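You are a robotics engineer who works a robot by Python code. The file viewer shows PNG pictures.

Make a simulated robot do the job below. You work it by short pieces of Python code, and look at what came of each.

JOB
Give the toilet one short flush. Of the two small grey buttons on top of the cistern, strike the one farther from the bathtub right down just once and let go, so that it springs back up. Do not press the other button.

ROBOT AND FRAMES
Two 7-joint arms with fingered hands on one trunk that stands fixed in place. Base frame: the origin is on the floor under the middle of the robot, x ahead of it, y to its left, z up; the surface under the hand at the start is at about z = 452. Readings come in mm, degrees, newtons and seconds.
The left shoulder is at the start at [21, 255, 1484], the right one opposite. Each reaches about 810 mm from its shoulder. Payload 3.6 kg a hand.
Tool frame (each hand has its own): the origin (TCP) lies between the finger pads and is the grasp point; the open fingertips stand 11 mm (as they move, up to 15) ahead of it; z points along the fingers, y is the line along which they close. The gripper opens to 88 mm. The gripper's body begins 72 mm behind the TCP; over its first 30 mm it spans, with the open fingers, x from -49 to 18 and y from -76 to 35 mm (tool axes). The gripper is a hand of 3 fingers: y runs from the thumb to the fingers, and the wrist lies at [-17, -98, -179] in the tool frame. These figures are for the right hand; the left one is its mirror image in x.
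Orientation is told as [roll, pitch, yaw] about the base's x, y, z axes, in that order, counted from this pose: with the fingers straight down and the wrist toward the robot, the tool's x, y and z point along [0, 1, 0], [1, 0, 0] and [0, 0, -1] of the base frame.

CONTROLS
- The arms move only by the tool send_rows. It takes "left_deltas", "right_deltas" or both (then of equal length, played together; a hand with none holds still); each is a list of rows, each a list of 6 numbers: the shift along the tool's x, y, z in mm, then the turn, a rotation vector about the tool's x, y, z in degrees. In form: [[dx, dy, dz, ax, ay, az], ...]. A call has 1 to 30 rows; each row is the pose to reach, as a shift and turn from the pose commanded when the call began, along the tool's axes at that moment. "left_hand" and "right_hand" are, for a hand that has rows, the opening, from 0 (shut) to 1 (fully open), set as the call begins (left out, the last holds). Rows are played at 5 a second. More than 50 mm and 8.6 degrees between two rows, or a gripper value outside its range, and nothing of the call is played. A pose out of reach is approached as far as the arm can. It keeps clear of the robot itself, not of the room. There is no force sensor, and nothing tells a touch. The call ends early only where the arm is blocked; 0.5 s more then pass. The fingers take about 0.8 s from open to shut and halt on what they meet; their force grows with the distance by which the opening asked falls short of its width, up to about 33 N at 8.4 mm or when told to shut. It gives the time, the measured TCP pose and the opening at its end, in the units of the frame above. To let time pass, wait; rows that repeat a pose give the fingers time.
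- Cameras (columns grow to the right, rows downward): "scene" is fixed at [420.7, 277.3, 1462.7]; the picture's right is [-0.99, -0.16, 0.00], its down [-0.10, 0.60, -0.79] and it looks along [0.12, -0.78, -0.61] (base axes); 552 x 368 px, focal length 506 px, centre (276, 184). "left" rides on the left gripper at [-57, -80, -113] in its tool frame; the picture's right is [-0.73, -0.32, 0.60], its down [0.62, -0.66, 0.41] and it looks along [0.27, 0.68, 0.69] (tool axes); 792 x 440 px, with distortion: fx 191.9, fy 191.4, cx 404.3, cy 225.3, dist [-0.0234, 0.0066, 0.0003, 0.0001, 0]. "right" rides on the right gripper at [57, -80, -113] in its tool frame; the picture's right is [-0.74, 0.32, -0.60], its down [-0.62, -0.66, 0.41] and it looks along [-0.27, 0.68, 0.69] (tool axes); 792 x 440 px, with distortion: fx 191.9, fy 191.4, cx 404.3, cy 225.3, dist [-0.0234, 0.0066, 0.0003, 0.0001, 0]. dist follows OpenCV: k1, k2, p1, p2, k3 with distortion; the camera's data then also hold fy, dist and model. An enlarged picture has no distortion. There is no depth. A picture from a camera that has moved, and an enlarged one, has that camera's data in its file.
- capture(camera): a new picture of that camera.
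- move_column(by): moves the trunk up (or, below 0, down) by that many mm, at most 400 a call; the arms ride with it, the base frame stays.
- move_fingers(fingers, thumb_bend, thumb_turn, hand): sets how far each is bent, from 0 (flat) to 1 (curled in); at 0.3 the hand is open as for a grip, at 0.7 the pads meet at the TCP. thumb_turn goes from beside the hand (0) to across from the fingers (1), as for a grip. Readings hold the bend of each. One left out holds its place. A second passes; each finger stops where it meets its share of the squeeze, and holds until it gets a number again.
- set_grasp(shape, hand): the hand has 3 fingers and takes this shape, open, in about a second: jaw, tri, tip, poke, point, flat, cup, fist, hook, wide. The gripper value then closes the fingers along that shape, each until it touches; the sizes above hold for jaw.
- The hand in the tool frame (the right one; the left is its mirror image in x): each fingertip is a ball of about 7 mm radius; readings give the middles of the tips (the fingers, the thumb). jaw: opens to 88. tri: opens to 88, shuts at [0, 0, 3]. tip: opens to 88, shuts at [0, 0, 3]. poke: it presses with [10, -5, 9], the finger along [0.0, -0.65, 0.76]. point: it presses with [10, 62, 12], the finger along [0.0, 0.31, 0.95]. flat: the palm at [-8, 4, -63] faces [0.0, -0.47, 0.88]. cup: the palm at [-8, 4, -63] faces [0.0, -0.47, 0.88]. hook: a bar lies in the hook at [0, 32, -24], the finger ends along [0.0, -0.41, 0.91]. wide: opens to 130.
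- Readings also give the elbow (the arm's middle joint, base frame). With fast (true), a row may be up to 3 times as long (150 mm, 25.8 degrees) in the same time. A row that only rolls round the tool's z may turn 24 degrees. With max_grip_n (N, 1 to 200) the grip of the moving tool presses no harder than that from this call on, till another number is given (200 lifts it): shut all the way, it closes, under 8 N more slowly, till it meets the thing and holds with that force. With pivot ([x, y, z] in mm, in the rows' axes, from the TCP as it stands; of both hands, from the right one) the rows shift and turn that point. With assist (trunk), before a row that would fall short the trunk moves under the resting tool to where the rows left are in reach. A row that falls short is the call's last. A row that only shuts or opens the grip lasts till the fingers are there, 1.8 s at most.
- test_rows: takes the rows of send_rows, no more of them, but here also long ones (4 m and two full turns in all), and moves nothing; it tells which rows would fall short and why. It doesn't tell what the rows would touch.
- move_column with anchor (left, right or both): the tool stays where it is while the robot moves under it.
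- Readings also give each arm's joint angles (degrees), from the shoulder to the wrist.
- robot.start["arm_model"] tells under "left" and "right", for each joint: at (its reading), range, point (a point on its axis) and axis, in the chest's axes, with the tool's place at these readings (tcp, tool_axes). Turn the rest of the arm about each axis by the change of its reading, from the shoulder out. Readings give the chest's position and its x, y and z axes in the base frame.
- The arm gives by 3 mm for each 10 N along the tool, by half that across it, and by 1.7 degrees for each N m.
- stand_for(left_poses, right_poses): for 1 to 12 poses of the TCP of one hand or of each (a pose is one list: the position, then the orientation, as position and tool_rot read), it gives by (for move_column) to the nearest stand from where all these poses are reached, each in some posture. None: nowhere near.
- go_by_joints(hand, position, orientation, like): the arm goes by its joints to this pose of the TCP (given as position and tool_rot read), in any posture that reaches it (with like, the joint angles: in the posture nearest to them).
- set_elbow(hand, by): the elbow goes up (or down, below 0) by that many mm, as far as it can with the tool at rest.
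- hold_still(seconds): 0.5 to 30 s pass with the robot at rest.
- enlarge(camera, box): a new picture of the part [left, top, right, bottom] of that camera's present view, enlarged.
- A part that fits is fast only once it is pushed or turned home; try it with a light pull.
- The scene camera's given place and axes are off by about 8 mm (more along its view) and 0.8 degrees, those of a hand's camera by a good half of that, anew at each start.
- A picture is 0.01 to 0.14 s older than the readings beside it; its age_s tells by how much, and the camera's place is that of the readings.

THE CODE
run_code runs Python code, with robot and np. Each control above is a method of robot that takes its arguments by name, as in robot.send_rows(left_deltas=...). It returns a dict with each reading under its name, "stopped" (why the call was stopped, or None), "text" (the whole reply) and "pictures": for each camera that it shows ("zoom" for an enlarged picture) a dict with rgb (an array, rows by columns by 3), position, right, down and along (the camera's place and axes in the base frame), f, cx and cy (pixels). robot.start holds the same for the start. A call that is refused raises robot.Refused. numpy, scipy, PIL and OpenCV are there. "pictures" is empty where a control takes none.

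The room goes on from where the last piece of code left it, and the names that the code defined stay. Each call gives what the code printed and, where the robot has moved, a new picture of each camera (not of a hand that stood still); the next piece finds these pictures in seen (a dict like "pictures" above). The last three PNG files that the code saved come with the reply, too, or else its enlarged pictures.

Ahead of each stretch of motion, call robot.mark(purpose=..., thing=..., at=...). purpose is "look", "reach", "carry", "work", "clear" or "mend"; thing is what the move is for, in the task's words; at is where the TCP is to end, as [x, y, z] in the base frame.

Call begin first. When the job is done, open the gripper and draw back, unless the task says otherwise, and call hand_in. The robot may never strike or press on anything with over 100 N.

Request:
begin()

```text
The code runs in /workdir/runs/start0.
time_s: 0.0
left_position: [345.0, -66.9, 1067.4]
left_tool_rot: [0.0, 0.0, 0.0]
left_width: 87.7
left_shape: jaw
left_bend: [0.3, 0.3, 0.97]
left_fingertips: [[-10.2, 50.4, 3.2], [10.1, 50.6, 2.7], [0.4, -50.7, 0.8]]
left_joint angles: [17.9, -3.4, -63.8, 96.2, -18.8, -90.3, 62.1]
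left_elbow: [129.6, 208.5, 1193.6]
right_position: [349.0, -421.8, 1038.9]
right_tool_rot: [0.0, 0.1, 0.0]
right_width: 87.7
right_shape: jaw
right_bend: [0.3, 0.3, 0.97]
right_fingertips: [[9.9, 51.3, 2.5], [-9.8, 50.9, 3.4], [0.6, -50.7, 0.7]]
right_joint angles: [-20.9, 55.8, -6.1, 109.5, 30.7, -42.1, 29.8]
right_elbow: [-15.0, -509.8, 1309.3]
trunk travel left (down, up): [-626.0, 132.0]
chest position: [3.2, -2.5, 1483.2]
chest axes: [[1.0, -0.0002, -0.0052], [0.0002, 1.0, 0.0014], [0.0052, -0.0014, 1.0]]
at 0 s; pictures: scene, right, left
```

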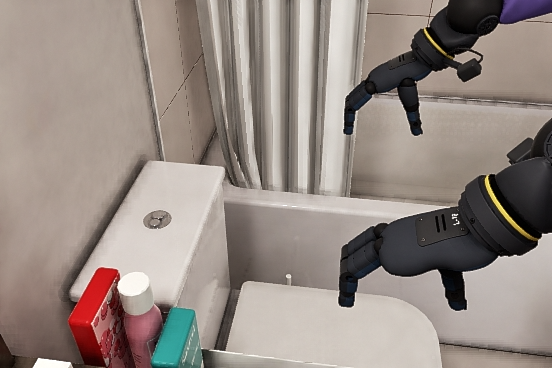

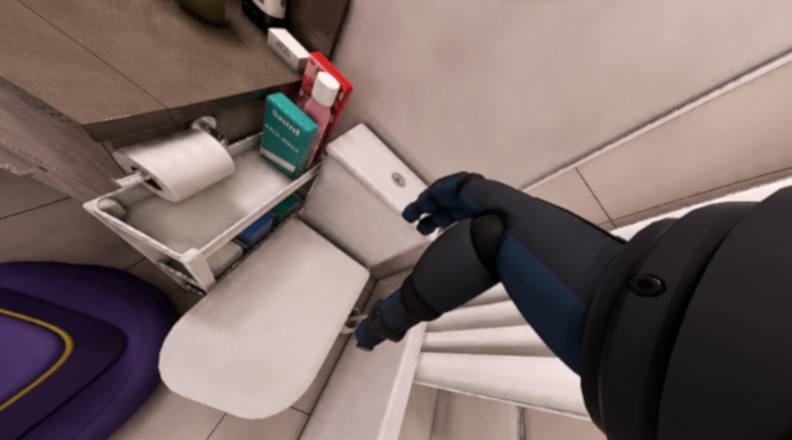

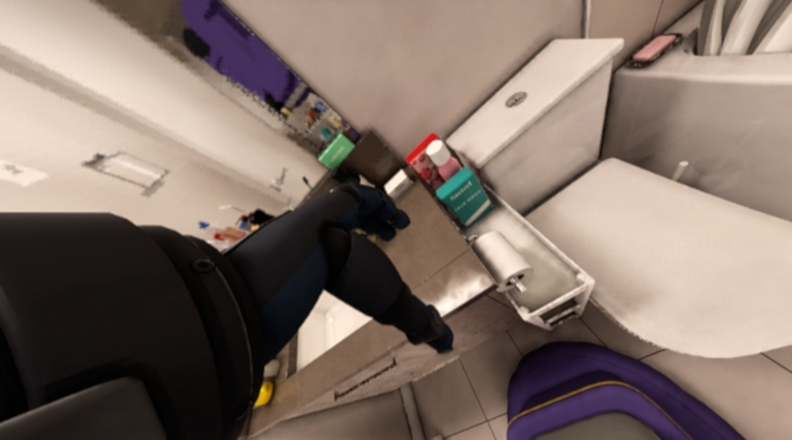

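```python
import numpy as np, cv2
from PIL import Image
print(robot.start.keys())
for k,v in robot.start['pictures'].items():
    print(k,{a:(b if a!='rgb' else b.shape) for a,b in v.items()})
print(robot.start['arm_model'])
Z={}
for c,b in [('scene',[126,199,186,239]),('right',[372,165,426,195]),('left',[489,84,543,114])]:
    r=robot.enlarge(camera=c,box=b)
    Z[c]=r['pictures']['zoom']
    print(c,{a:(b if a!='rgb' else b.shape) for a,b in Z[c].items()})
    Image.fromarray(Z[c]['rgb']).save(f'z_{c}.png')
```

```text
dict_keys(['stopped', 'text', 'time_s', 'left_position', 'left_tool_rot', 'left_width', 'left_shape', 'left_bend', 'left_fingertips', 'left_joint angles', 'left_elbow', 'right_position', 'right_tool_rot', 'right_width', 'right_shape', 'right_bend', 'right_fingertips', 'right_joint angles', 'right_elbow', 'trunk travel left (down, up)', 'chest position', 'chest axes', 'pictures', 'arm_model'])
scene {'position': array([ 420.7,  277.3, 1462.7]), 'right': array([-0.9876, -0.1573,  0.    ]), 'down': array([-0.0959,  0.6024, -0.7924]), 'along': array([ 0.1246, -0.7826, -0.61  ]), 'f': 505.5, 'cx': 276.0, 'cy': 184.0, 'age_s': 0.105, 'rgb': (368, 552, 3)}
right {'position': array([ 271.1, -364.5, 1151. ]), 'right': array([ 0.3186, -0.7349,  0.5987]), 'down': array([-0.6654, -0.6233, -0.4109]), 'along': array([ 0.6751, -0.2675, -0.6876]), 'f': 191.9, 'cx': 404.3, 'cy': 225.3, 'fy': 191.4, 'dist': array([-0.0234,  0.0066,  0.0003,  0.0001,  0.    ]), 'model': 'radial', 'age_s': 0.027, 'rgb': (440, 792, 3)}
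left {'position': array([ 264. , -124.7, 1181.2]), 'right': array([-0.3202, -0.7337, -0.5992]), 'down': array([-0.665 ,  0.6246, -0.4095]), 'along': array([ 0.6747,  0.2673, -0.6879]), 'f': 191.9, 'cx': 404.3, 'cy': 225.3, 'fy': 191.4, 'dist': array([-0.0234,  0.0066,  0.0003,  0.0001,  0.    ]), 'model': 'radial', 'age_s': 0.036, 'rgb': (440, 792, 3)}
{'left': {'at': [17.87, -3.38, -63.8, 96.18, -18.78, -90.32, 62.14], 'range': [[-66.0, 170.0], [-23.0, 147.0], [-147.0, 147.0], [2.0, 144.0], [-164.0, 164.0], [-115.0, 115.0], [-172.0, 172.0]], 'point': [[17.9, 188.7, 0.5], [17.9, 256.7, 0.4], [46.7, 251.1, -88.4], [125.7, 211.8, -290.4], [169.8, 125.8, -290.7], [241.9, -47.3, -234.1], [275.2, -47.4, -277.9]], 'axis': [[0.0, -1.0, 0.0014], [0.9513, 0.0004, 0.3082], [-0.3077, 0.0604, 0.9496], [-0.8616, -0.4411, -0.2511], [-0.3682, 0.8837, -0.2888], [-0.7033, -0.468, -0.5352], [-0.6061, 0.0012, 0.7954]], 'slides': [False, False, False, False, False, False, False], 'tcp': [340.7, -64.3, -412.5], 'tool_axes': [[0.0001, 1.0, -0.0014], [1.0, -0.0001, 0.0054], [0.0054, -0.0014, -1.0]]}, 'right': {'at': [-20.94, 55.82, -6.15, 109.49, 30.68, -42.15, 29.76], 'range': [[-66.0, 170.0], [-23.0, 147.0], [-147.0, 147.0], [2.0, 144.0], [-164.0, 164.0], [-115.0, 115.0], [-172.0, 172.0]], 'point': [[17.9, -184.5, 1.1], [17.9, -252.5, 1.2], [-0.8, -330.0, -47.9], [-18.3, -509.1, -175.0], [69.0, -500.6, -215.5], [247.8, -435.5, -261.9], [281.2, -435.6, -305.6]], 'axis': [[0.0, -1.0, 0.0014], [-0.9345, 0.0005, 0.3561], [-0.2, -0.828, -0.5238], [0.3929, -0.5575, 0.7313], [0.9128, 0.3325, -0.237], [0.3946, -0.8676, 0.3027], [0.6063, -0.0017, -0.7952]], 'slides': [False, False, False, False, False, False, False], 'tcp': [346.6, -419.2, -440.3], 'tool_axes': [[0.0001, 1.0, -0.002], [1.0, -0.0001,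 0.0056], [0.0056, -0.002, -1.0]]}}
scene {'position': array([ 420.7,  277.3, 1462.7]), 'right': array([-0.9876, -0.1573,  0.    ]), 'down': array([-0.0959,  0.6024, -0.7924]), 'along': array([ 0.1246, -0.7826, -0.61  ]), 'f': 4650.9, 'cx': 1380.0, 'cy': -138.0, 'age_s': 0.105, 'rgb': (368, 552, 3)}
right {'position': array([ 271.1, -364.5, 1151. ]), 'right': array([ 0.3186, -0.7349,  0.5987]), 'down': array([-0.6654, -0.6233, -0.4109]), 'along': array([ 0.6751, -0.2675, -0.6876]), 'f': 2794.9, 'cx': 473.0, 'cy': 883.8, 'age_s': 0.027, 'rgb': (441, 792, 3)}
left {'position': array([ 264. , -124.7, 1181.2]), 'right': array([-0.3202, -0.7337, -0.5992]), 'down': array([-0.665 ,  0.6246, -0.4095]), 'along': array([ 0.6747,  0.2673, -0.6879]), 'f': 2690.2, 'cx': -1194.3, 'cy': 2023.2, 'age_s': 0.036, 'rgb': (441, 792, 3)}
at 0 s; pictures: z_scene.png, z_right.png, z_left.png
```

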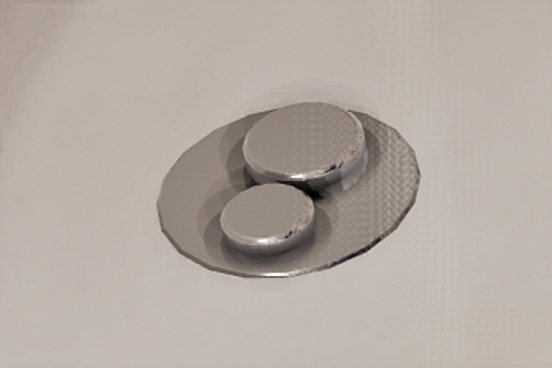

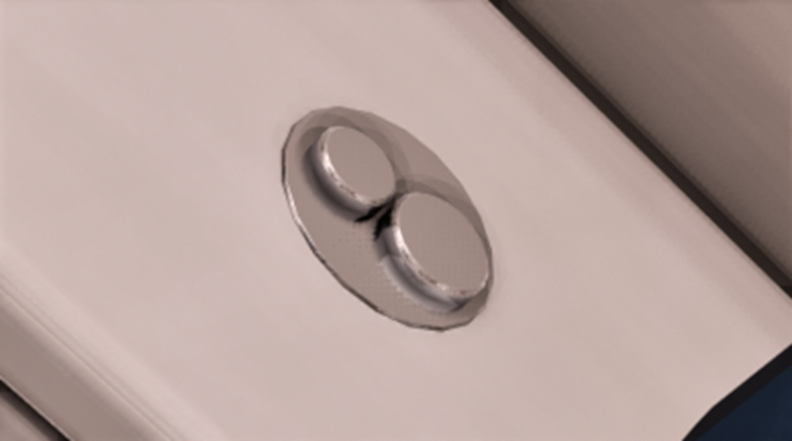

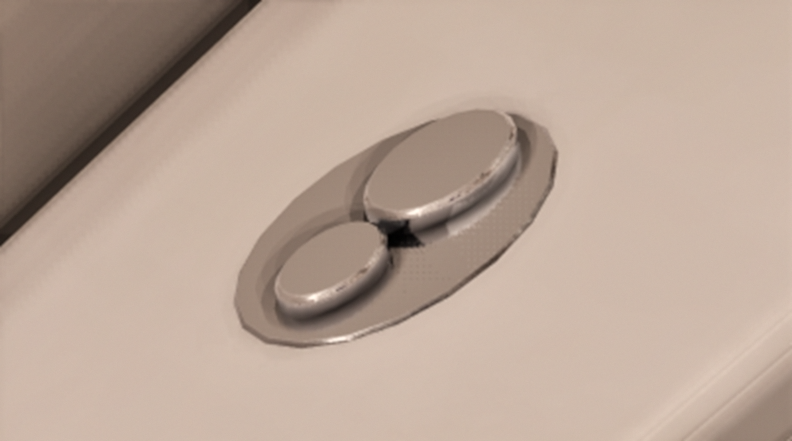

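```python
def ray(p,u,v):
    if 'dist' in p and p['dist'] is not None:
        K=np.array([[p['f'],0,p['cx']],[0,p.get('fy',p['f']),p['cy']],[0,0,1]])
        x,y=cv2.undistortPoints(np.array([[[u,v]]],float),K,np.array(p['dist'],float)).ravel()
    else:
        x=(u-p['cx'])/p['f']; y=(v-p['cy'])/p['f']
    d=x*np.array(p['right'])+y*np.array(p['down'])+np.array(p['along'])
    return np.array(p['position'],float), d/np.linalg.norm(d)
def tri(rs):
    A=np.zeros((3,3));b=np.zeros(3)
    for o,d in rs:
        M=np.eye(3)-np.outer(d,d);A+=M;b+=M@o
    X=np.linalg.solve(A,b)
    return X,[np.round((np.eye(3)-np.outer(d,d))@(o-X),1) for o,d in rs]
def proj(p,X):
    d=np.array(X)-p['position']
    x=d@p['right']/(d@p['along']); y=d@p['down']/(d@p['along'])
    if 'dist' in p:
        k1,k2,p1,p2,k3=p['dist'];r2=x*x+y*y
        s=1+k1*r2+k2*r2*r2
        x,y=x*s+2*p1*x*y+p2*(r2+2*x*x),y*s+p1*(r2+2*y*y)+2*p2*x*y
    return np.array([p['cx']+p['f']*x,p['cy']+p.get('fy',p['f'])*y])
def onz(r,z):
    o,d=r; return o+d*(z-o[2])/d[2]
pts={'small':{'scene':(267,211),'right':(359,165),'left':(331,260)},
'big':{'scene':(304,139),'right':(442,243),'left':(440,161)},
'plate':{'scene':(289,189),'right':(388,218),'left':(396,229)}}
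for n,p in pts.items():
    rs=[ray(Z[c],*p[c]) for c in p]
    print(n,tri(rs))
    print('  hands',tri(rs[1:]))
    print('  s+r',tri(rs[:2])[0],' s+l',tri([rs[0],rs[2]])[0])
S=robot.start['pictures']
for c,b in [('scene',[30,130,270,368]),('right',[240,30,480,280]),('left',[390,10,700,240])]:
    r=robot.enlarge(camera=c,box=b)
    Z[c+'w']=r['pictures']['zoom']
    Image.fromarray(Z[c+'w']['rgb']).save(f'z_{c}.png')
```

```text
small (array([ 765.77534865, -417.08947373,  787.93395219]), [array([ 7.6, -3.2,  7.4]), array([1.9, 6.6, 1.7]), array([-9.5, -3.4, -9.1])])
  hands (array([ 736.25750734, -406.99493802,  804.04987625]), [array([ 4. , -1. ,  5.6]), array([-4. ,  1. , -5.6])])
  s+r [ 768.10626034 -412.91412735  795.62860027]  s+l [ 783.98923766 -440.74394344  764.49779453]
big (array([ 766.25450449, -441.33197118,  787.48021638]), [array([ 7.4, -3.2,  7.4]), array([2. , 6.6, 1.5]), array([-9.5, -3.4, -8.9])])
  hands (array([ 736.18206336, -429.79526258,  804.06111261]), [array([ 3.9, -1. ,  5.5]), array([-3.9,  1. , -5.5])])
  s+r [ 768.55364227 -437.01846915  795.10330006]  s+l [ 784.83222775 -466.52443051  763.64062296]
plate (array([ 765.73345203, -429.67860385,  783.0409468 ]), [array([ 7.9, -3.2,  7.5]), array([2. , 6.9, 1.6]), array([-9.8, -3.7, -9.1])])
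  hands (array([ 734.29115993, -418.33161174,  800.73634396]), [array([ 4. , -1. ,  5.6]), array([-4. ,  1. , -5.6])])
  s+r [ 768.21728777 -425.20034336  790.79478938]  s+l [ 785.10074652 -455.37319181  758.0584943 ]
at 0 s; pictures: z_scene.png, z_right.png, z_left.png
```

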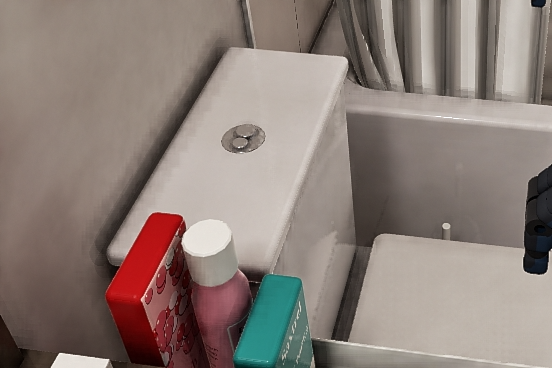

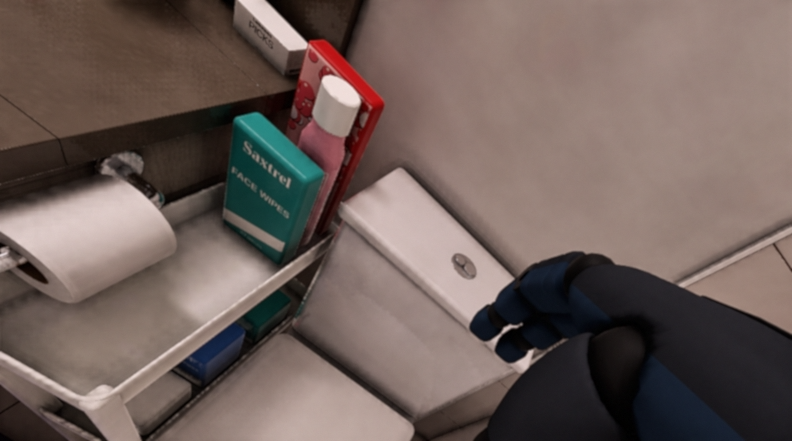

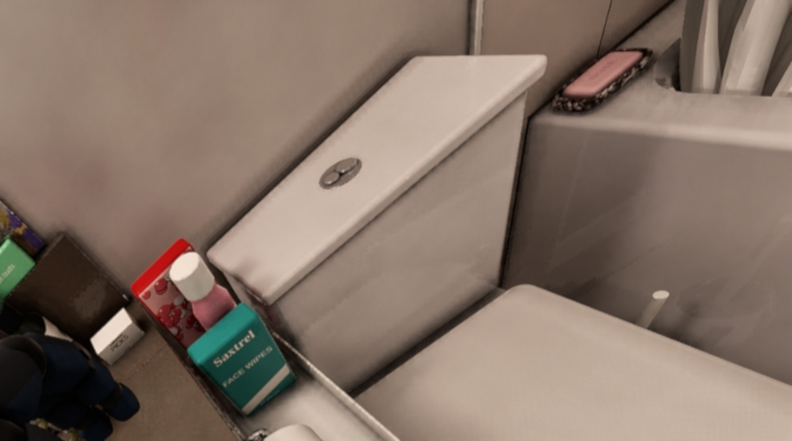

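```python
for rot in ([0,0,0],[0,-10,0],[0,10,0],[0,0,-15],[0,0,15]):
    try:
        r=robot.stand_for(right_poses=[[700,-425,800]+rot,[700,-425,880]+rot])
        print(rot,r['text'])
    except Exception as e: print(e)
for i,(c,b) in enumerate([('scene',[325,70,445,150]),('scene',[325,220,475,320]),('scene',[60,150,240,270])]):
    r=robot.enlarge(camera=c,box=b)
    Z[f's{i}']=r['pictures']['zoom']
    Image.fromarray(Z[f's{i}']['rgb']).save(f'z_{i}.png')
```

```text
[0, 0, 0] by: -600.0
[0, -10, 0] by: -500.0
[0, 10, 0] by: -600.0
[0, 0, -15] by: -600.0
[0, 0, 15] by: -600.0
at 0 s; pictures: scene, z_0.png, z_1.png, z_2.png
```

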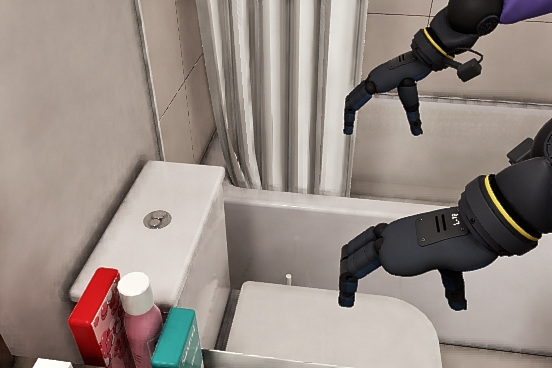

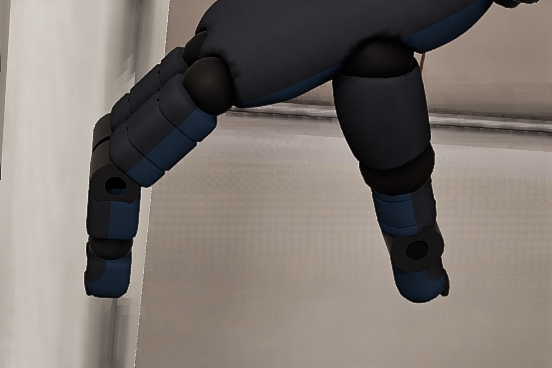

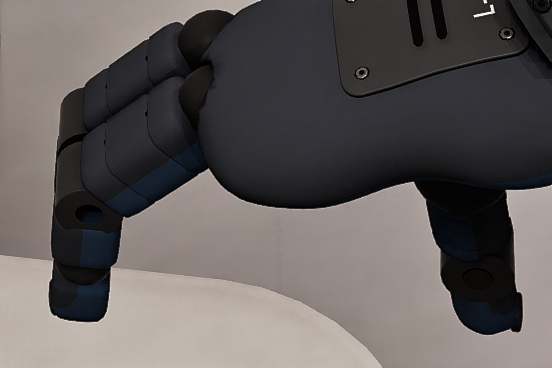

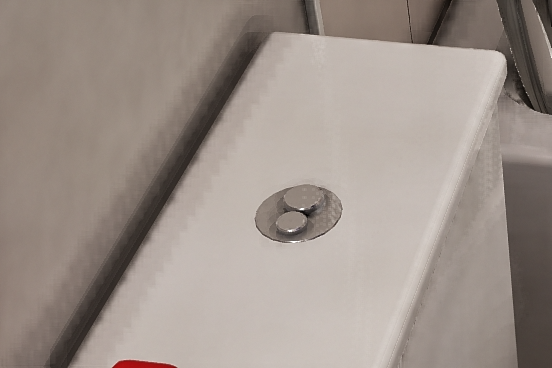

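```python
from scipy.spatial.transform import Rotation as Rot
R0=np.array([[0,1,0],[1,0,0],[0,0,-1]],float).T
def RM(rpy): return Rot.from_euler('xyz',rpy,degrees=True).as_matrix()@R0
def RPY(R): return Rot.from_matrix(R@R0.T).as_euler('xyz',degrees=True)
B=np.array([760,-415,790.])
for name,tip,rots in [('point',[10,62,12],[[0,0,0],[0,-10,0],[0,-15,0],[0,-20,0],[0,-25,0],[0,-30,0],[0,-20,-12],[0,-30,-12]]),('poke',[10,-5,9],[[0,-20,0],[0,-30,0],[0,-40,0],[0,-50,0],[0,-40,-12],[0,-50,-12]])]:
    for rot in rots:
        R=RM(rot); p=B-R@np.array(tip)
        r=robot.stand_for(right_poses=[list(p+[0,0,-8])+rot,list(p+[0,0,50])+rot])
        print(name,rot,p.round(),r['text'])
for i,(c,b) in enumerate([('left',[250,120,650,440]),('right',[0,0,400,330]),('left',[0,0,400,330])]):
    r=robot.enlarge(camera=c,box=b)
    Z[f'w{i}']=r['pictures']['zoom']
    Image.fromarray(Z[f'w{i}']['rgb']).save(f'z_{i}.png')
```

```text
point [0, 0, 0] [ 698. -425.  802.] by: -600.0
point [0, -10, 0] [ 697. -425.  791.] by: -500.0
point [0, -15, 0] [ 697. -425.  786.] by: -500.0
point [0, -20, 0] [ 698. -425.  780.] by: -500.0
point [0, -25, 0] [ 699. -425.  775.] by: -500.0
point [0, -30, 0] [ 700. -425.  769.] by: -500.0
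point [0, -20, -12] [ 697. -412.  780.] by: -500.0
point [0, -30, -12] [ 700. -412.  769.] by: -500.0
poke [0, -20, 0] [ 762. -425.  800.] by: -600.0
poke [0, -30, 0] [ 760. -425.  800.] by: -600.0
poke [0, -40, 0] [ 758. -425.  800.] by: -500.0
poke [0, -50, 0] [ 756. -425.  800.] by: -500.0
poke [0, -40, -12] [ 756. -424.  800.] by: -500.0
poke [0, -50, -12] [ 754. -424.  800.] by: -500.0
at 0 s; pictures: scene, z_0.png, z_1.png, z_2.png
```

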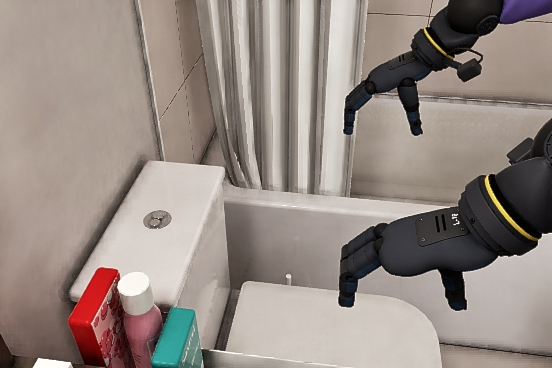

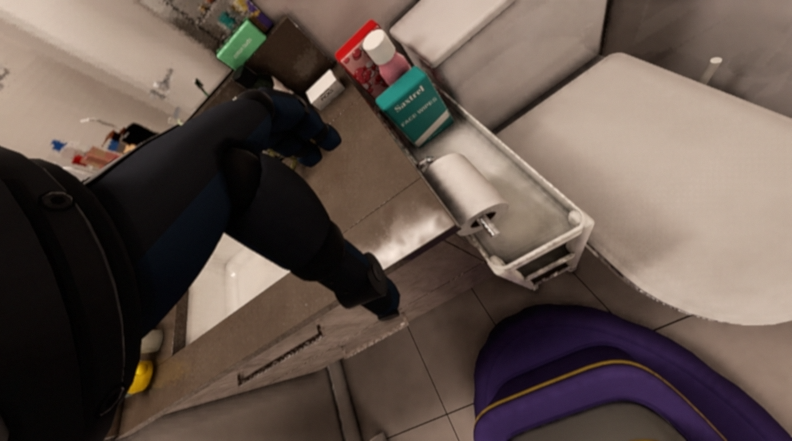

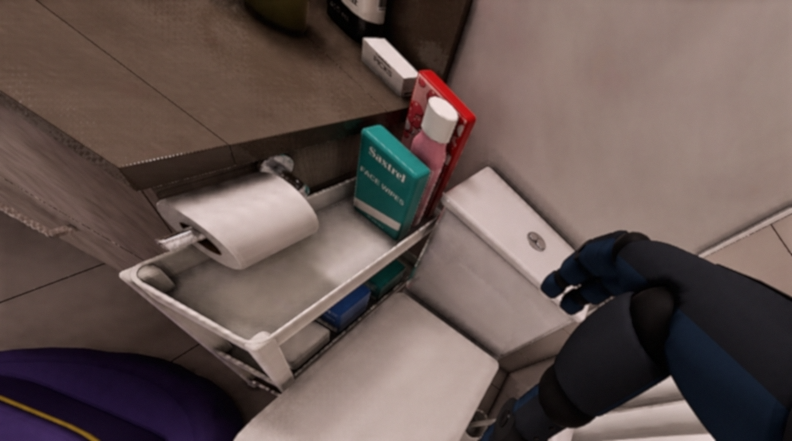

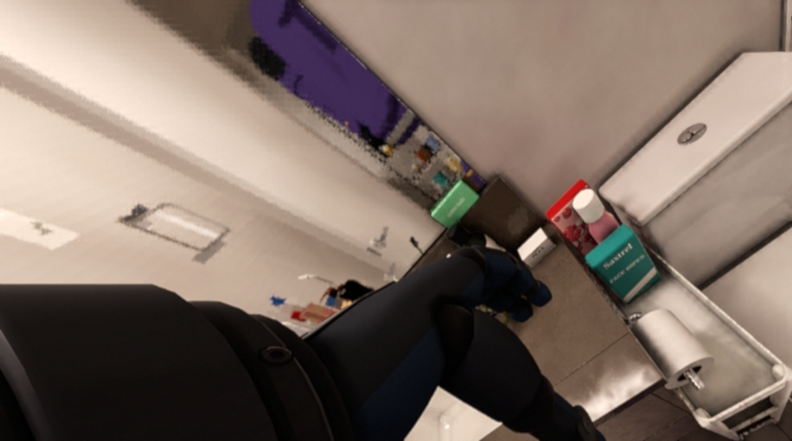

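```python
F={'vanity_corner':[('w0',457,229),('w1',122,166)],
'trolley_fr':[('w0',592,222),('w1',263,340)],
'trolley_fl':[('w0',497,268),('w1',122,272)],
'cap':[('leftw',186,265),('rightw',341,92),('scenew',207,236)],
'cist_back_left':[('leftw',210,253),('rightw',401,168),('scenew',108,256)],
'cist_front_right':[('leftw',545,59),('scenew',346,60)],
'cist_back_right':[('leftw',414,57),('scenew',230,48)],
'cist_front_left':[('leftw',268,293),('rightw',342,205)],
'rod':[('leftw',661,295),('scenew',446,226)],
'lid_corner':[('leftw',522,286),('scenew',378,236),('rightw',413,425)],
}
for n,l in F.items():
    X,res=tri([ray(Z[k],u,v) for k,u,v in l]); print(n,X.round(),[round(np.linalg.norm(x),1) for x in res])
# fingertips in scene
for h,k in (('right','s0'),('left','s1')):
    R=RM(robot.start[h+'_tool_rot']);p=np.array(robot.start[h+'_position'])
    im=Z[k]['rgb'].copy()
    for t in robot.start[h+'_fingertips']:
        uv=proj(Z[k],p+R@np.array(t)); print(h,t,uv)
        rad=7*Z[k]['f']/((p-Z[k]['position'])@Z[k]['along'])
        cv2.circle(im,tuple(int(round(x)) for x in uv),int(rad),(255,0,0),1)
    Image.fromarray(im).save(f'z_{h}.png')
```

```text
vanity_corner [367. -89. 838.] [np.float64(8.7), np.float64(8.7)]
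trolley_fr [ 327. -221.  707.] [np.float64(10.7), np.float64(10.7)]
trolley_fl [325. -88. 714.] [np.float64(3.3), np.float64(3.3)]
cap [ 691. -171.  903.] [np.float64(13.1), np.float64(7.9), np.float64(10.0)]
cist_back_left [ 854. -232.  777.] [np.float64(16.8), np.float64(10.8), np.float64(7.5)]
cist_front_right [ 699. -673.  743.] [np.float64(7.7), np.float64(7.7)]
cist_back_right [ 885. -667.  750.] [np.float64(7.1), np.float64(7.1)]
cist_front_left [ 638. -234.  810.] [np.float64(6.2), np.float64(6.2)]
rod [ 547. -810.  235.] [np.float64(12.6), np.float64(12.6)]
lid_corner [ 633. -599.  430.] [np.float64(18.1), np.float64(14.9), np.float64(8.0)]
right [9.9, 51.3, 2.5] [149.75825468 304.53230235]
right [-9.8, 50.9, 3.4] [152.41268781 277.03450698]
right [0.6, -50.7, 0.7] [453.62812702 310.3711871 ]
left [-10.2, 50.4, 3.2] [110.05465862 244.07521149]
left [10.1, 50.6, 2.7] [106.8339603  300.08100105]
left [0.4, -50.7, 0.8] [492.21726176 314.38397464]
at 0 s; pictures: z_right.png, z_left.png
```

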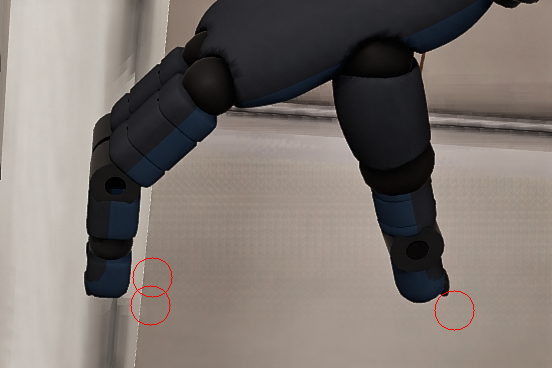

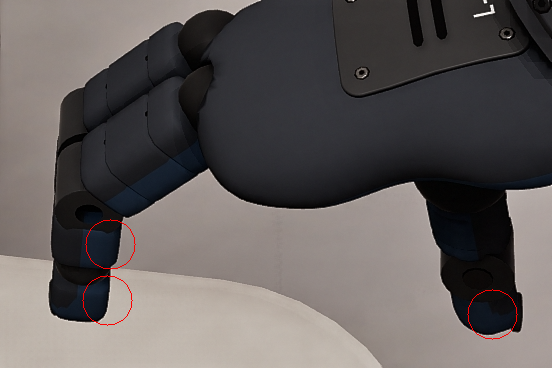

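```python
AM=robot.start['arm_model']
def fk(h,q):
    m=AM[h]; Rr=np.eye(3); t=np.zeros(3); pts=[]
    for a0,qi,p,ax in zip(m['at'],q,m['point'],m['axis']):
        p=np.array(p);ax=np.array(ax)/np.linalg.norm(ax)
        pts.append(Rr@p+t)
        Ri=Rot.from_rotvec(ax*np.radians(qi-a0)).as_matrix()
        t=Rr@(p-Ri@p)+t; Rr=Rr@Ri
    return Rr@np.array(m['tcp'])+t, Rr@np.array(m['tool_axes']).T, np.array(pts)
for zl in (1067,1000,950,900):
    r=robot.stand_for(left_poses=[[345,-67,zl,0,0,0]],right_poses=[[697,-425,775,0,-20,0],[697,-425,830,0,-20,0]])
    print(zl,r['text'])
# how far ahead the right hand reaches from each stand
for z in (780,):
  for x in range(480,800,20):
    r=robot.stand_for(right_poses=[[x,-420,z,0,-20,0]])
    print(x,z,r['text'])
from scipy.optimize import least_squares
def ik(h,P,R,chest,q0,Rc=np.eye(3),w=0.05):
    lo,hi=np.array(AM[h]['range']).T
    def f(q):
        p,Rr,_=fk(h,q)
        return np.r_[chest+Rc@p-P, 200*Rot.from_matrix(Rc@Rr@R.T).as_rotvec(), w*(q-q0)]
    s=least_squares(f,np.clip(q0,lo+.1,hi-.1),bounds=(lo,hi))
    return s.x,np.linalg.norm(s.fun[:6]),chest+(Rc@fk(h,s.x)[2].T).T
for h in ('left','right'):
    q=np.array(AM[h]['at']);P=np.array(robot.start[h+'_position'])
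    for d in range(0,501,50):
        q,e,pp=ik(h,P,RM([0,0,0]),np.array([3,-2.5,1483.-d]),q)
        print(h,d,q.round(),round(e,1),pp[3].round())
```

```text
1067 by: -500.0
1000 by: -500.0
950 by: -500.0
900 by: -500.0
480 780 by: -300.0
500 780 by: -300.0
520 780 by: -300.0
540 780 by: -300.0
560 780 by: -300.0
580 780 by: -400.0
600 780 by: -400.0
620 780 by: -400.0
640 780 by: -400.0
660 780 by: -400.0
680 780 by: -500.0
700 780 by: -500.0
720 780 by: -500.0
740 780 by: -600.0
760 780 by: -600.0
780 780 by: -600.0
left 0 [ 18.  -3. -64.  95. -18. -90.  62.] 0.0 [ 129.  209. 1193.]
left 50 [ 20.  -5. -62. 102. -17. -98.  58.] 0.0 [ 140.  201. 1149.]
left 100 [  23.   -8.  -61.  107.  -16. -106.   55.] 0.0 [ 155.  187. 1108.]
left 150 [  27.  -11.  -59.  111.  -15. -114.   52.] 0.0 [ 173.  169. 1073.]
left 200 [  20.  -23.  -50.  113.  -31. -115.   33.] 4.2 [ 134.  111. 1028.]
left 250 [  23.  -23.  -49.  118.  -30. -115.   31.] 30.6 [147. 112. 984.]
left 300 [  27.  -23.  -48.  121.  -27. -115.   31.] 56.3 [167. 112. 945.]
left 350 [  34.  -23.  -47.  122.  -23. -115.   32.] 80.8 [193. 113. 913.]
left 400 [  43.  -23.  -43.  120.  -15. -115.   35.] 102.7 [228. 114. 895.]
left 450 [  58.  -23.  -38.  110.   -1. -115.   42.] 119.8 [272. 116. 907.]
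left 500 [ 117.   -3.  -65.   91.   79. -115.   89.] 0.1 [ 293.  213. 1134.]
right 0 [-21.  56.  -7. 109.  31. -42.  29.] 0.0 [ -15. -511. 1307.]
right 50 [-25.  61.   0. 117.  35. -47.  32.] 0.0 [ -16. -528. 1285.]
right 100 [-29.  65.  10. 123.  41. -52.  33.] 0.0 [ -17. -540. 1259.]
right 150 [-32.  66.  20. 128.  47. -59.  32.] 0.0 [ -18. -545. 1223.]
right 200 [-32.  68.  30. 131.  55. -66.  31.] 0.0 [ -14. -549. 1182.]
right 250 [-30.  70.  37. 133.  62. -74.  30.] 0.0 [  -4. -554. 1144.]
right 300 [-26.  74.  42. 132.  70. -80.  31.] 0.0 [  10. -560. 1113.]
right 350 [-22.  79.  47. 130.  78. -84.  32.] 0.0 [  25. -565. 1090.]
right 400 [-18.  85.  50. 126.  85. -88.  32.] 0.0 [  37. -568. 1073.]
right 450 [-15.  91.  53. 121.  91. -90.  32.] 0.0 [  46. -566. 1059.]
right 500 [-13.  98.  56. 114.  97. -93.  31.] 0.0 [  52. -560. 1047.]
at 0 s; pictures: scene
```

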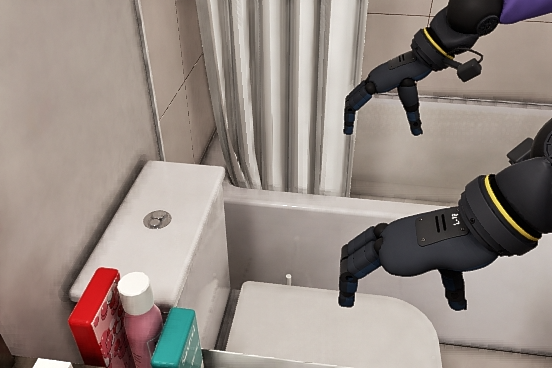

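```python
robot.mark(purpose='reach',thing='small grey flush button farther from the bathtub',at=[697,-425,830])
r=robot.move_column(by=-350,anchor='both')
print(r['text'])
```

```text
time_s: 1.4
left_position: [345.0, -67.1, 1069.5]
left_tool_rot: [0.0, 0.0, 0.0]
left_width: 87.7
left_shape: jaw
left_bend: [0.3, 0.3, 0.97]
left_fingertips: [[-10.2, 50.4, 3.2], [10.1, 50.6, 2.7], [0.4, -50.7, 0.8]]
left_joint angles: [20.2, -5.1, -62.6, 103.2, -17.9, -99.0, 58.3]
left_elbow: [140.3, 202.6, 1146.9]
left hand out of reach, approached as far as the arm can: row 1
right_position: [348.5, -421.6, 1039.0]
right_tool_rot: [0.1, 0.1, 0.0]
right_width: 87.7
right_shape: jaw
right_bend: [0.3, 0.3, 0.97]
right_fingertips: [[9.9, 51.3, 2.5], [-9.8, 50.9, 3.4], [0.6, -50.7, 0.7]]
right_joint angles: [-25.8, 61.6, 1.2, 117.6, 34.6, -46.8, 33.2]
right_elbow: [-13.9, -529.1, 1289.1]
trunk travel left (down, up): [-574.0, 184.0]
chest position: [5.0, -2.5, 1434.9]
chest axes: [[1.0, 0.0, -0.0099], [0.0, 1.0, 0.0014], [0.0099, -0.0014, 1.0]]
at 1 s; pictures: scene
```

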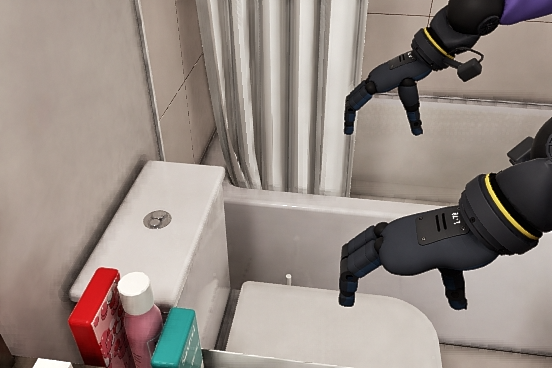

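```python
last=r
for P,rot in [([380,20,1120],[0,-50,-20]),([380,50,1150],[0,-60,-30]),([380,0,1130],[0,-70,-30]),([370,50,1150],[0,-60,0]),([345,-67,1069],[0,-60,0]),([345,-67,1069],[0,-50,-40])]:
    q=np.array(last['left_joint angles']);P=np.array(P,float)
    print(P,rot)
    P0=np.array(last['left_position'])
    for s in np.linspace(0,1,8):
        q,e,pp=ik('left',P0+(P-P0)*s,RM(np.array(rot)*s),np.array([5,-2.5,1435.]),q)
    for d in range(0,451,25):
        q,e,pp=ik('left',P,RM(rot),np.array([5,-2.5,1435.-d]),q)
        if d%150==0: print('  ',d,q.round(),round(e,1),pp[3].round(),pp[5].round())
print(last['pictures'].keys())
```

```text
[ 380.   20. 1120.] [0, -50, -20]
   0 [ 19.  30. -75. 118. -58. -58.  84.] 0.0 [ 123.  384. 1168.] [ 198.  104. 1160.]
   150 [ 31.  26. -69. 140. -33. -75.  60.] 0.0 [ 184.  368. 1042.] [ 198.  104. 1160.]
   300 [  56.   13.  -56.  144.   -6. -101.   49.] 9.3 [289. 299. 976.] [ 204.   96. 1164.]
   450 [  79.    2.  -37.  134.   14. -114.   42.] 0.0 [334. 246. 948.] [ 198.  104. 1160.]
[ 380.   50. 1150.] [0, -60, -30]
   0 [ 18.  40. -72. 120. -74. -44. 102.] 0.0 [ 113.  435. 1196.] [ 212.  166. 1155.]
   150 [ 35.  43. -70. 143. -37. -56.  74.] 0.0 [ 174.  446. 1089.] [ 212.  166. 1155.]
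   300 [ 71.  39. -64. 144.   4. -69.  71.] 31.7 [ 271.  431. 1064.] [ 244.  161. 1163.]
   450 [ 98.  37. -55. 138.  33. -78.  71.] 0.0 [ 281.  423. 1040.] [ 212.  166. 1155.]
[ 380.    0. 1130.] [0, -70, -30]
   0 [ 27.  30. -86. 105. -90. -57. 117.] 0.0 [ 152.  386. 1182.] [ 214.  115. 1099.]
   150 [ 35.  33. -80. 131. -61. -57.  87.] 0.0 [ 188.  401. 1063.] [ 214.  115. 1099.]
   300 [ 55.  27. -69. 144. -27. -71.  68.] 3.0 [267. 372. 979.] [ 216.  114. 1098.]
   450 [ 80.  20. -52. 140.   5. -84.  61.] 0.0 [323. 338. 949.] [ 214.  115. 1099.]
[ 370.   50. 1150.] [0, -60, 0]
   0 [ 20.  24. -83. 116. -73. -85.  86.] 0.0 [ 130.  354. 1158.] [ 166.   67. 1155.]
   150 [ 29.  18. -75. 138. -60. -92.  58.] 0.0 [ 177.  324. 1022.] [ 166.   67. 1155.]
   300 [  48.   -1.  -60.  144.  -44. -108.   31.] 4.1 [264. 226. 937.] [ 168.   62. 1155.]
   450 [  69.  -21.  -36.  134.  -36. -115.    9.] 0.0 [298. 128. 904.] [ 166.   67. 1155.]
[ 345.  -67. 1069.] [0, -60, 0]
   0 [ 20.   1. -93.  83. -77. -91.  98.] 0.0 [ 130.  231. 1142.] [ 141.  -50. 1074.]
   150 [ 26.   1. -88. 111. -71. -94.  70.] 0.0 [ 161.  230. 1005.] [ 141.  -50. 1074.]
   300 [  35.  -11.  -77.  124.  -64. -100.   44.] 0.0 [199. 167. 891.] [ 141.  -50. 1074.]
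   450 [  62.  -23.  -63.  123.  -47. -115.   31.] 2.1 [274. 108. 867.] [ 142.  -49. 1072.]
[ 345.  -67. 1069.] [0, -50, -40]
   0 [ 20.  23. -80. 105. -67. -38.  93.] 0.0 [ 130.  351. 1157.] [ 203.   74. 1109.]
   150 [ 35.  24. -80. 130. -33. -56.  67.] 0.0 [ 196.  357. 1045.] [ 203.   74. 1109.]
   300 [ 53.  16. -68. 141.  -5. -78.  56.] 0.0 [276. 312. 960.] [ 203.   74. 1109.]
   450 [ 75.   4. -49. 135.  20. -94.  52.] 0.0 [330. 255. 922.] [ 203.   74. 1109.]
dict_keys([])
at 1 s; pictures: none, as the robot has not moved
```

```python
def sim(h,P,rot):
    q=np.array(last[h+'_joint angles']);P=np.array(P,float)
    print(h,P,rot)
    P0=np.array(last[h+'_position'])
    for s in np.linspace(0,1,8):
        q,e,pp=ik(h,P0+(P-P0)*s,RM(np.array(rot)*s),np.array([5,-2.5,1435.]),q)
    for d in range(0,351,25):
        q,e,pp=ik(h,P,RM(rot),np.array([5,-2.5,1435.-d]),q)
        if d%100==0 or d==350: print('  ',d,q.round(),round(e,1),pp[3].round(),pp[5].round())
sim('left',[430,-40,1140],[0,-55,-35])
sim('left',[420,-60,1130],[0,-60,-40])
sim('right',[480,-425,1040],[0,-20,0])
from scipy.spatial.transform import Slerp
def rows_to(P0,R0_,P1,R1,n,ease=True):
    out=[]
    rv=Rot.from_matrix(R0_.T@R1).as_rotvec(degrees=True); dp=R0_.T@(np.array(P1,float)-P0)
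    for i in range(1,n+1):
        s=i/n
        if ease: s=0.5*s+0.5*(3*s*s-2*s**3)
        out.append([float(x) for x in np.r_[dp*s,rv*s]])
    return out
LP,LR=np.array([345,-67,1068.]),RM([0,0,0])
RP,RR=np.array([348.7,-421.7,1039.]),RM([0,0.1,0])
L=rows_to(LP,LR,[420,-60,1130],RM([0,-60,-40]),11)
Rw=rows_to(RP,RR,[480,-425,1040],RM([0,-20,0]),11)
print(robot.test_rows(left_deltas=L,right_deltas=Rw)['text'])
```

```text
left [ 430.  -40. 1140.] [0, -55, -35]
   0 [ 23.  23. -67. 107. -57. -33.  85.] 0.0 [ 149.  351. 1166.] [ 274.   90. 1163.]
   100 [ 36.  26. -69. 121. -33. -46.  70.] 0.0 [ 202.  364. 1103.] [ 274.   90. 1162.]
   200 [ 49.  24. -66. 130. -14. -59.  61.] 0.0 [ 255.  357. 1051.] [ 274.   90. 1162.]
   300 [ 64.  20. -59. 131.   4. -70.  57.] 0.0 [ 300.  338. 1015.] [ 274.   90. 1162.]
   350 [ 71.  18. -55. 129.  12. -74.  56.] 0.0 [ 316.  327. 1002.] [ 274.   90. 1162.]
left [ 420.  -60. 1130.] [0, -60, -40]
   0 [ 26.  23. -73. 101. -76. -31. 106.] 0.0 [ 161.  348. 1170.] [ 275.   84. 1135.]
   100 [ 38.  26. -75. 117. -46. -40.  84.] 0.0 [ 208.  364. 1108.] [ 275.   84. 1135.]
   200 [ 52.  26. -74. 127. -24. -52.  73.] 0.0 [ 259.  363. 1061.] [ 275.   84. 1135.]
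   300 [ 67.  23. -68. 131.  -5. -61.  68.] 0.0 [ 301.  352. 1028.] [ 275.   84. 1135.]
   350 [ 74.  22. -64. 130.   5. -64.  66.] 0.0 [ 315.  345. 1015.] [ 275.   84. 1135.]
right [ 480. -425. 1040.] [0, -20, 0]
   0 [ -2.  47. -10.  97.  26. -30.  25.] 0.0 [  44. -481. 1220.] [ 327. -442. 1175.]
   100 [ -2.  56.  -4. 110.  32. -43.  29.] 0.0 [  47. -514. 1161.] [ 327. -442. 1175.]
   200 [  4.  65.   0. 117.  43. -54.  31.] 0.0 [  62. -539. 1109.] [ 327. -442. 1175.]
   300 [ 22.  71.  -2. 118.  55. -66.  30.] 0.0 [  88. -550. 1052.] [ 327. -442. 1175.]
   350 [ 35.  70.  -7. 116.  59. -74.  28.] 0.0 [ 110. -547. 1014.] [ 327. -442. 1175.]
every row is in reach
left fingertips at the last pose, as now bent (base frame): [[433.0, -85.0, 1174.0], [445.0, -70.0, 1174.0], [399.0, -43.0, 1087.0]]
right fingertips at the last pose, as now bent (base frame): [[528.0, -414.0, 1057.0], [528.0, -434.0, 1057.0], [432.0, -424.0, 1023.0]]
at 1 s; pictures: scene
```

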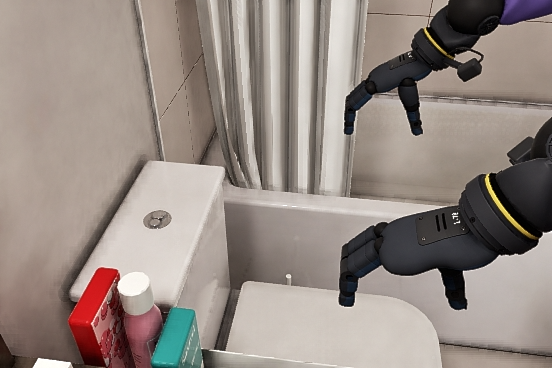

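```python
robot.mark(purpose='reach',thing='small grey flush button farther from the bathtub',at=[697,-425,830])
r=robot.send_rows(left_deltas=L,right_deltas=Rw)
print(r['text']); last=r
```

```text
time_s: 4.8
left_position: [416.8, -60.2, 1131.3]
left_tool_rot: [-0.3, -59.8, -40.0]
left_width: 87.7
left_shape: jaw
left_bend: [0.3, 0.3, 0.97]
left_fingertips: [[-10.2, 50.4, 3.2], [10.1, 50.6, 2.7], [0.4, -50.7, 0.8]]
left_joint angles: [20.6, 21.2, -65.4, 102.9, -75.0, -25.4, 100.2]
left_elbow: [139.3, 344.5, 1155.2]
right_position: [479.8, -424.0, 1041.7]
right_tool_rot: [0.1, -20.2, 0.2]
right_width: 87.7
right_shape: jaw
right_bend: [0.3, 0.3, 0.97]
right_fingertips: [[9.9, 51.3, 2.5], [-9.8, 50.9, 3.4], [0.6, -50.7, 0.7]]
right_joint angles: [-2.8, 48.1, -9.3, 98.9, 25.5, -31.0, 25.3]
right_elbow: [39.8, -486.0, 1217.4]
left joints allow a turn about the tool's z of: [140.0, -60.0]
right joints allow a turn about the tool's z of: [240.0, -20.0]
trunk travel left (down, up): [-574.0, 184.0]
chest position: [6.2, -1.8, 1432.2]
chest axes: [[0.9999, 0.0, -0.0105], [0.0, 1.0, 0.0009], [0.0105, -0.0009, 0.9999]]
at 5 s; pictures: scene, right, left
```

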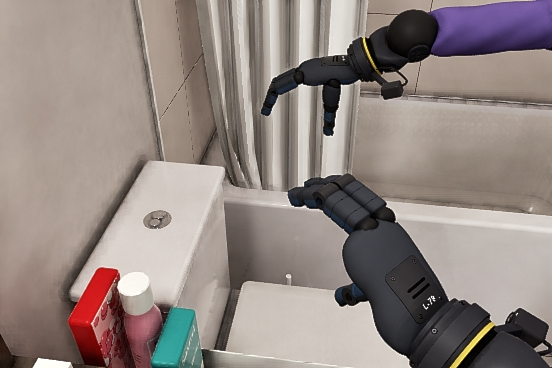

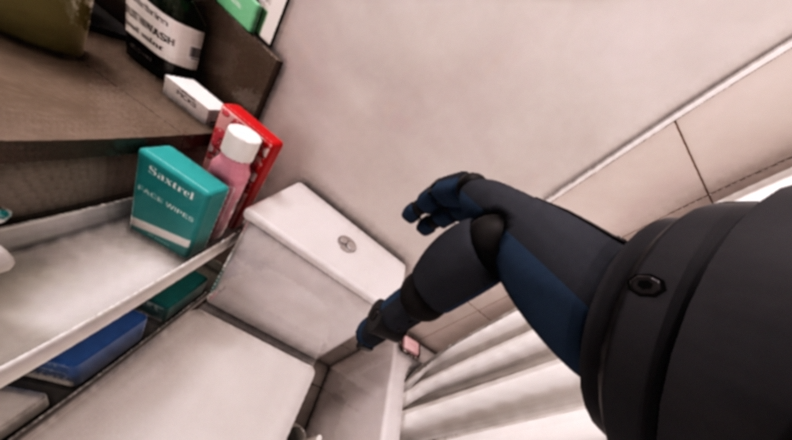

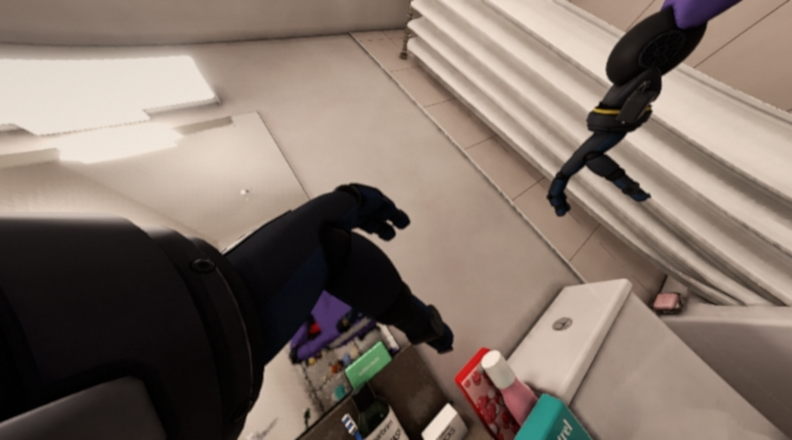

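```python
P1={}
for c,b in [('right',[325,231,369,256]),('left',[540,312,584,337])]:
    z=robot.enlarge(camera=c,box=b)['pictures']['zoom']; Z[c+'1']=z
    Image.fromarray(z['rgb']).save(f'z_{c}.png')
state1=last
r=robot.move_column(by=-300,anchor='both')
print(r['text']); last=r
```

```text
time_s: 10.0
left_position: [417.6, -59.1, 1132.0]
left_tool_rot: [-0.3, -59.8, -40.0]
left_width: 87.7
left_shape: jaw
left_bend: [0.3, 0.3, 0.97]
left_fingertips: [[-10.2, 50.4, 3.2], [10.1, 50.6, 2.7], [0.4, -50.7, 0.8]]
left_joint angles: [65.8, 15.8, -61.7, 141.2, -5.1, -73.4, 55.5]
left_elbow: [341.6, 314.6, 977.2]
right_position: [479.5, -423.9, 1042.0]
right_tool_rot: [0.1, -20.3, 0.1]
right_width: 87.7
right_shape: jaw
right_bend: [0.3, 0.3, 0.97]
right_fingertips: [[9.9, 51.3, 2.5], [-9.8, 50.9, 3.4], [0.6, -50.7, 0.7]]
right_joint angles: [-2.7, 73.7, 31.8, 129.3, 59.6, -66.0, 32.6]
right_elbow: [86.6, -559.2, 1054.6]
trunk travel left (down, up): [-274.0, 484.0]
chest position: [61.4, -1.9, 1133.3]
chest axes: [[0.9882, 0.0002, -0.1531], [0.0, 1.0, 0.0012], [0.1531, -0.0011, 0.9882]]
at 10 s; pictures: scene, z_right.png, z_left.png
```

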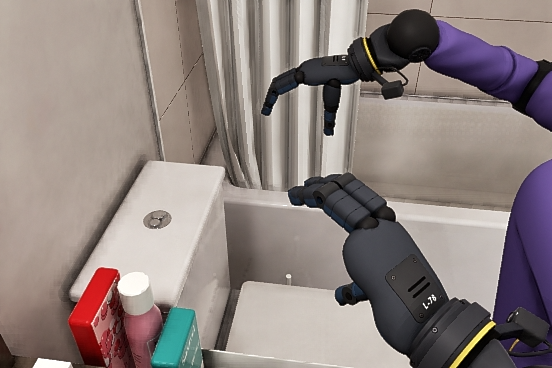

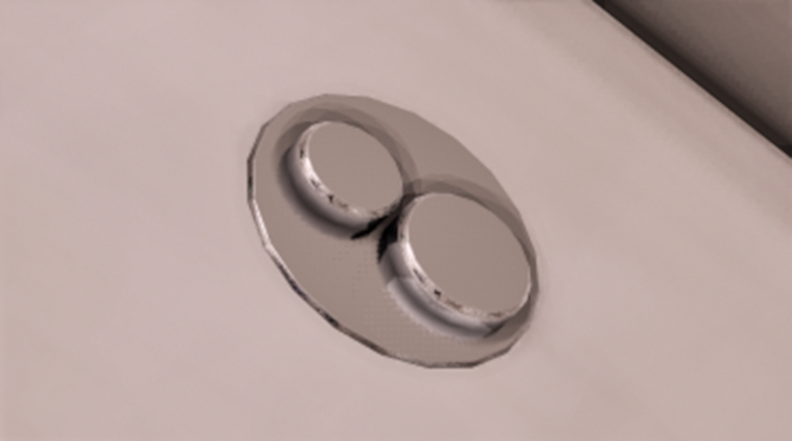

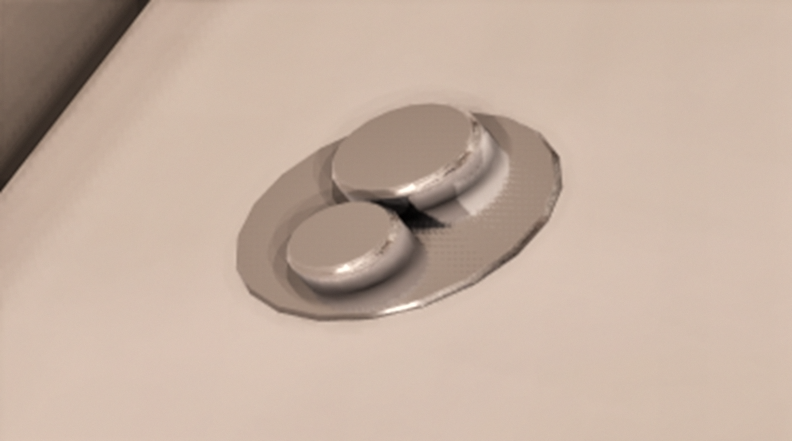

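```python
pts['small'].update(right1=(351,170),left1=(343,239))
pts['big'].update(right1=(466,254),left1=(406,151))
pts['plate'].update(right1=(393,231),left1=(399,216))
def grp(k): return 'scene' if k.startswith('s') else ('right' if k.startswith('right') or k=='w1' else 'left')
def campar(p,x):
    Rc=np.array([p['right'],p['down'],p['along']]).T
    q=dict(p); Rn=Rc@Rot.from_rotvec(np.radians(x[3:6])).as_matrix()
    q['position']=np.array(p['position'])+Rc@x[:3]; q['right'],q['down'],q['along']=Rn.T
    return q
st=robot.start
def tipw(s,h,i): return np.array(s[h+'_position'])+RM(s[h+'_tool_rot'])@np.array(s[h+'_fingertips'][i])
known=[('s0',tipw(st,'right',0),(111,280)),('s0',tipw(st,'right',2),(417,283)),('s1',tipw(st,'left',1),(84,298)),('s1',tipw(st,'left',2),(477,309))]
def solve(pts,known,extra=None):
    names=list(pts); G=['scene','right','left']
    def f(x):
        C={g:x[6*i:6*i+6] for i,g in enumerate(G)}; res=[]
        for j,n in enumerate(names):
            X=x[18+3*j:21+3*j]
            for k,uv in pts[n].items():
                p=campar(Z[k],C[grp(k)]); dist=np.linalg.norm(X-p['position'])
                e=(proj(p,X)-uv)/p['f']*dist
                res+=list(e/(0.5 if grp(k)=='scene' else 0.5+dist*0.002))
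        for k,X,uv in known:
            p=campar(Z[k],C[grp(k)]); dist=np.linalg.norm(X-p['position'])
            res+=list((proj(p,X)-uv)/p['f']*dist/1.5)
        res+=list(C['scene']/[6,6,12,.6,.6,.6])+list(C['right']/[3,3,5,.4,.4,.4])+list(C['left']/[3,3,5,.4,.4,.4])
        return np.array(res)
    x0=np.r_[np.zeros(18),np.concatenate([tri([ray(Z[k],*uv) for k,uv in pts[n].items()])[0] for n in names])]
    s=least_squares(f,x0); cov=np.linalg.inv(s.jac.T@s.jac); sd=np.sqrt(np.diag(cov))
    for i,g in enumerate(G): print(g,s.x[6*i:6*i+6].round(2))
    out={}
    for j,n in enumerate(names):
        out[n]=s.x[18+3*j:21+3*j]; print(n,out[n].round(1),sd[18+3*j:21+3*j].round(1))
    print('res',s.fun.round(1))
    return out,{g:s.x[6*i:6*i+6] for i,g in enumerate(G)}
X,C=solve(pts,known)
RP,RR=np.array(last['right_position']),RM(last['right_tool_rot'])
for rot in ([0,-20,0],[0,-10,0],[0,-15,-10],[0,-20,-15]):
    R=RM(rot); p=X['small']-R@np.array([10,62,12.])
    rows=[rows_to(RP,RR,p+[0,0,dz],R,1)[0] for dz in (60,30,0,-15)]
    print(rot,p.round(),robot.test_rows(right_deltas=rows)['text'])
```

```text
scene [-0.15  1.11 19.07 -0.39  1.18  0.22]
right [-0.03  1.77  2.31 -0.23 -0.09 -0.32]
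left [-3.89 -0.92 -6.87  0.21 -0.35 -0.18]
small [ 742.8 -410.   801.8] [4.2 4.4 4.8]
big [ 742.4 -432.8  801.9] [4.2 4.6 4.9]
plate [ 742.7 -422.1  797.1] [4.2 4.5 4.9]
res [ 0.   0.1 -0.3 -0.1  0.  -0.4  0.2  0.  -0.   0.1 -0.  -0.2 -0.4 -0.1
 -0.1 -0.1  0.   0.2  0.   0.2  0.2  0.1 -0.1  0.1 -0.4 -0.2  0.5  0.1
 -0.2  0.3 -0.3 -0.2  0.4  0.4 -0.6 -0.2 -0.  -0.1 -0.   0.2  1.6 -0.7
  2.   0.4 -0.   0.6  0.5 -0.6 -0.2 -0.8 -1.3 -0.3 -1.4  0.5 -0.9 -0.5]
[0, -20, 0] [ 680. -420.  792.] every row is in reach
right fingertips at the last pose, as now bent (base frame): [[728.0, -412.0, 790.0], [728.0, -432.0, 790.0], [631.0, -422.0, 758.0]]
[0, -10, 0] [ 680. -420.  803.] every row is in reach
right fingertips at the last pose, as now bent (base frame): [[729.0, -412.0, 793.0], [729.0, -432.0, 793.0], [628.0, -422.0, 777.0]]
[0, -15, -10] [ 679. -409.  797.] every row is in reach
right fingertips at the last pose, as now bent (base frame): [[729.0, -410.0, 792.0], [725.0, -429.0, 792.0], [629.0, -402.0, 767.0]]
[0, -20, -15] [ 680. -404.  792.] every row is in reach
right fingertips at the last pose, as now bent (base frame): [[728.0, -408.0, 790.0], [723.0, -428.0, 791.0], [632.0, -393.0, 758.0]]
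at 10 s; pictures: scene
```

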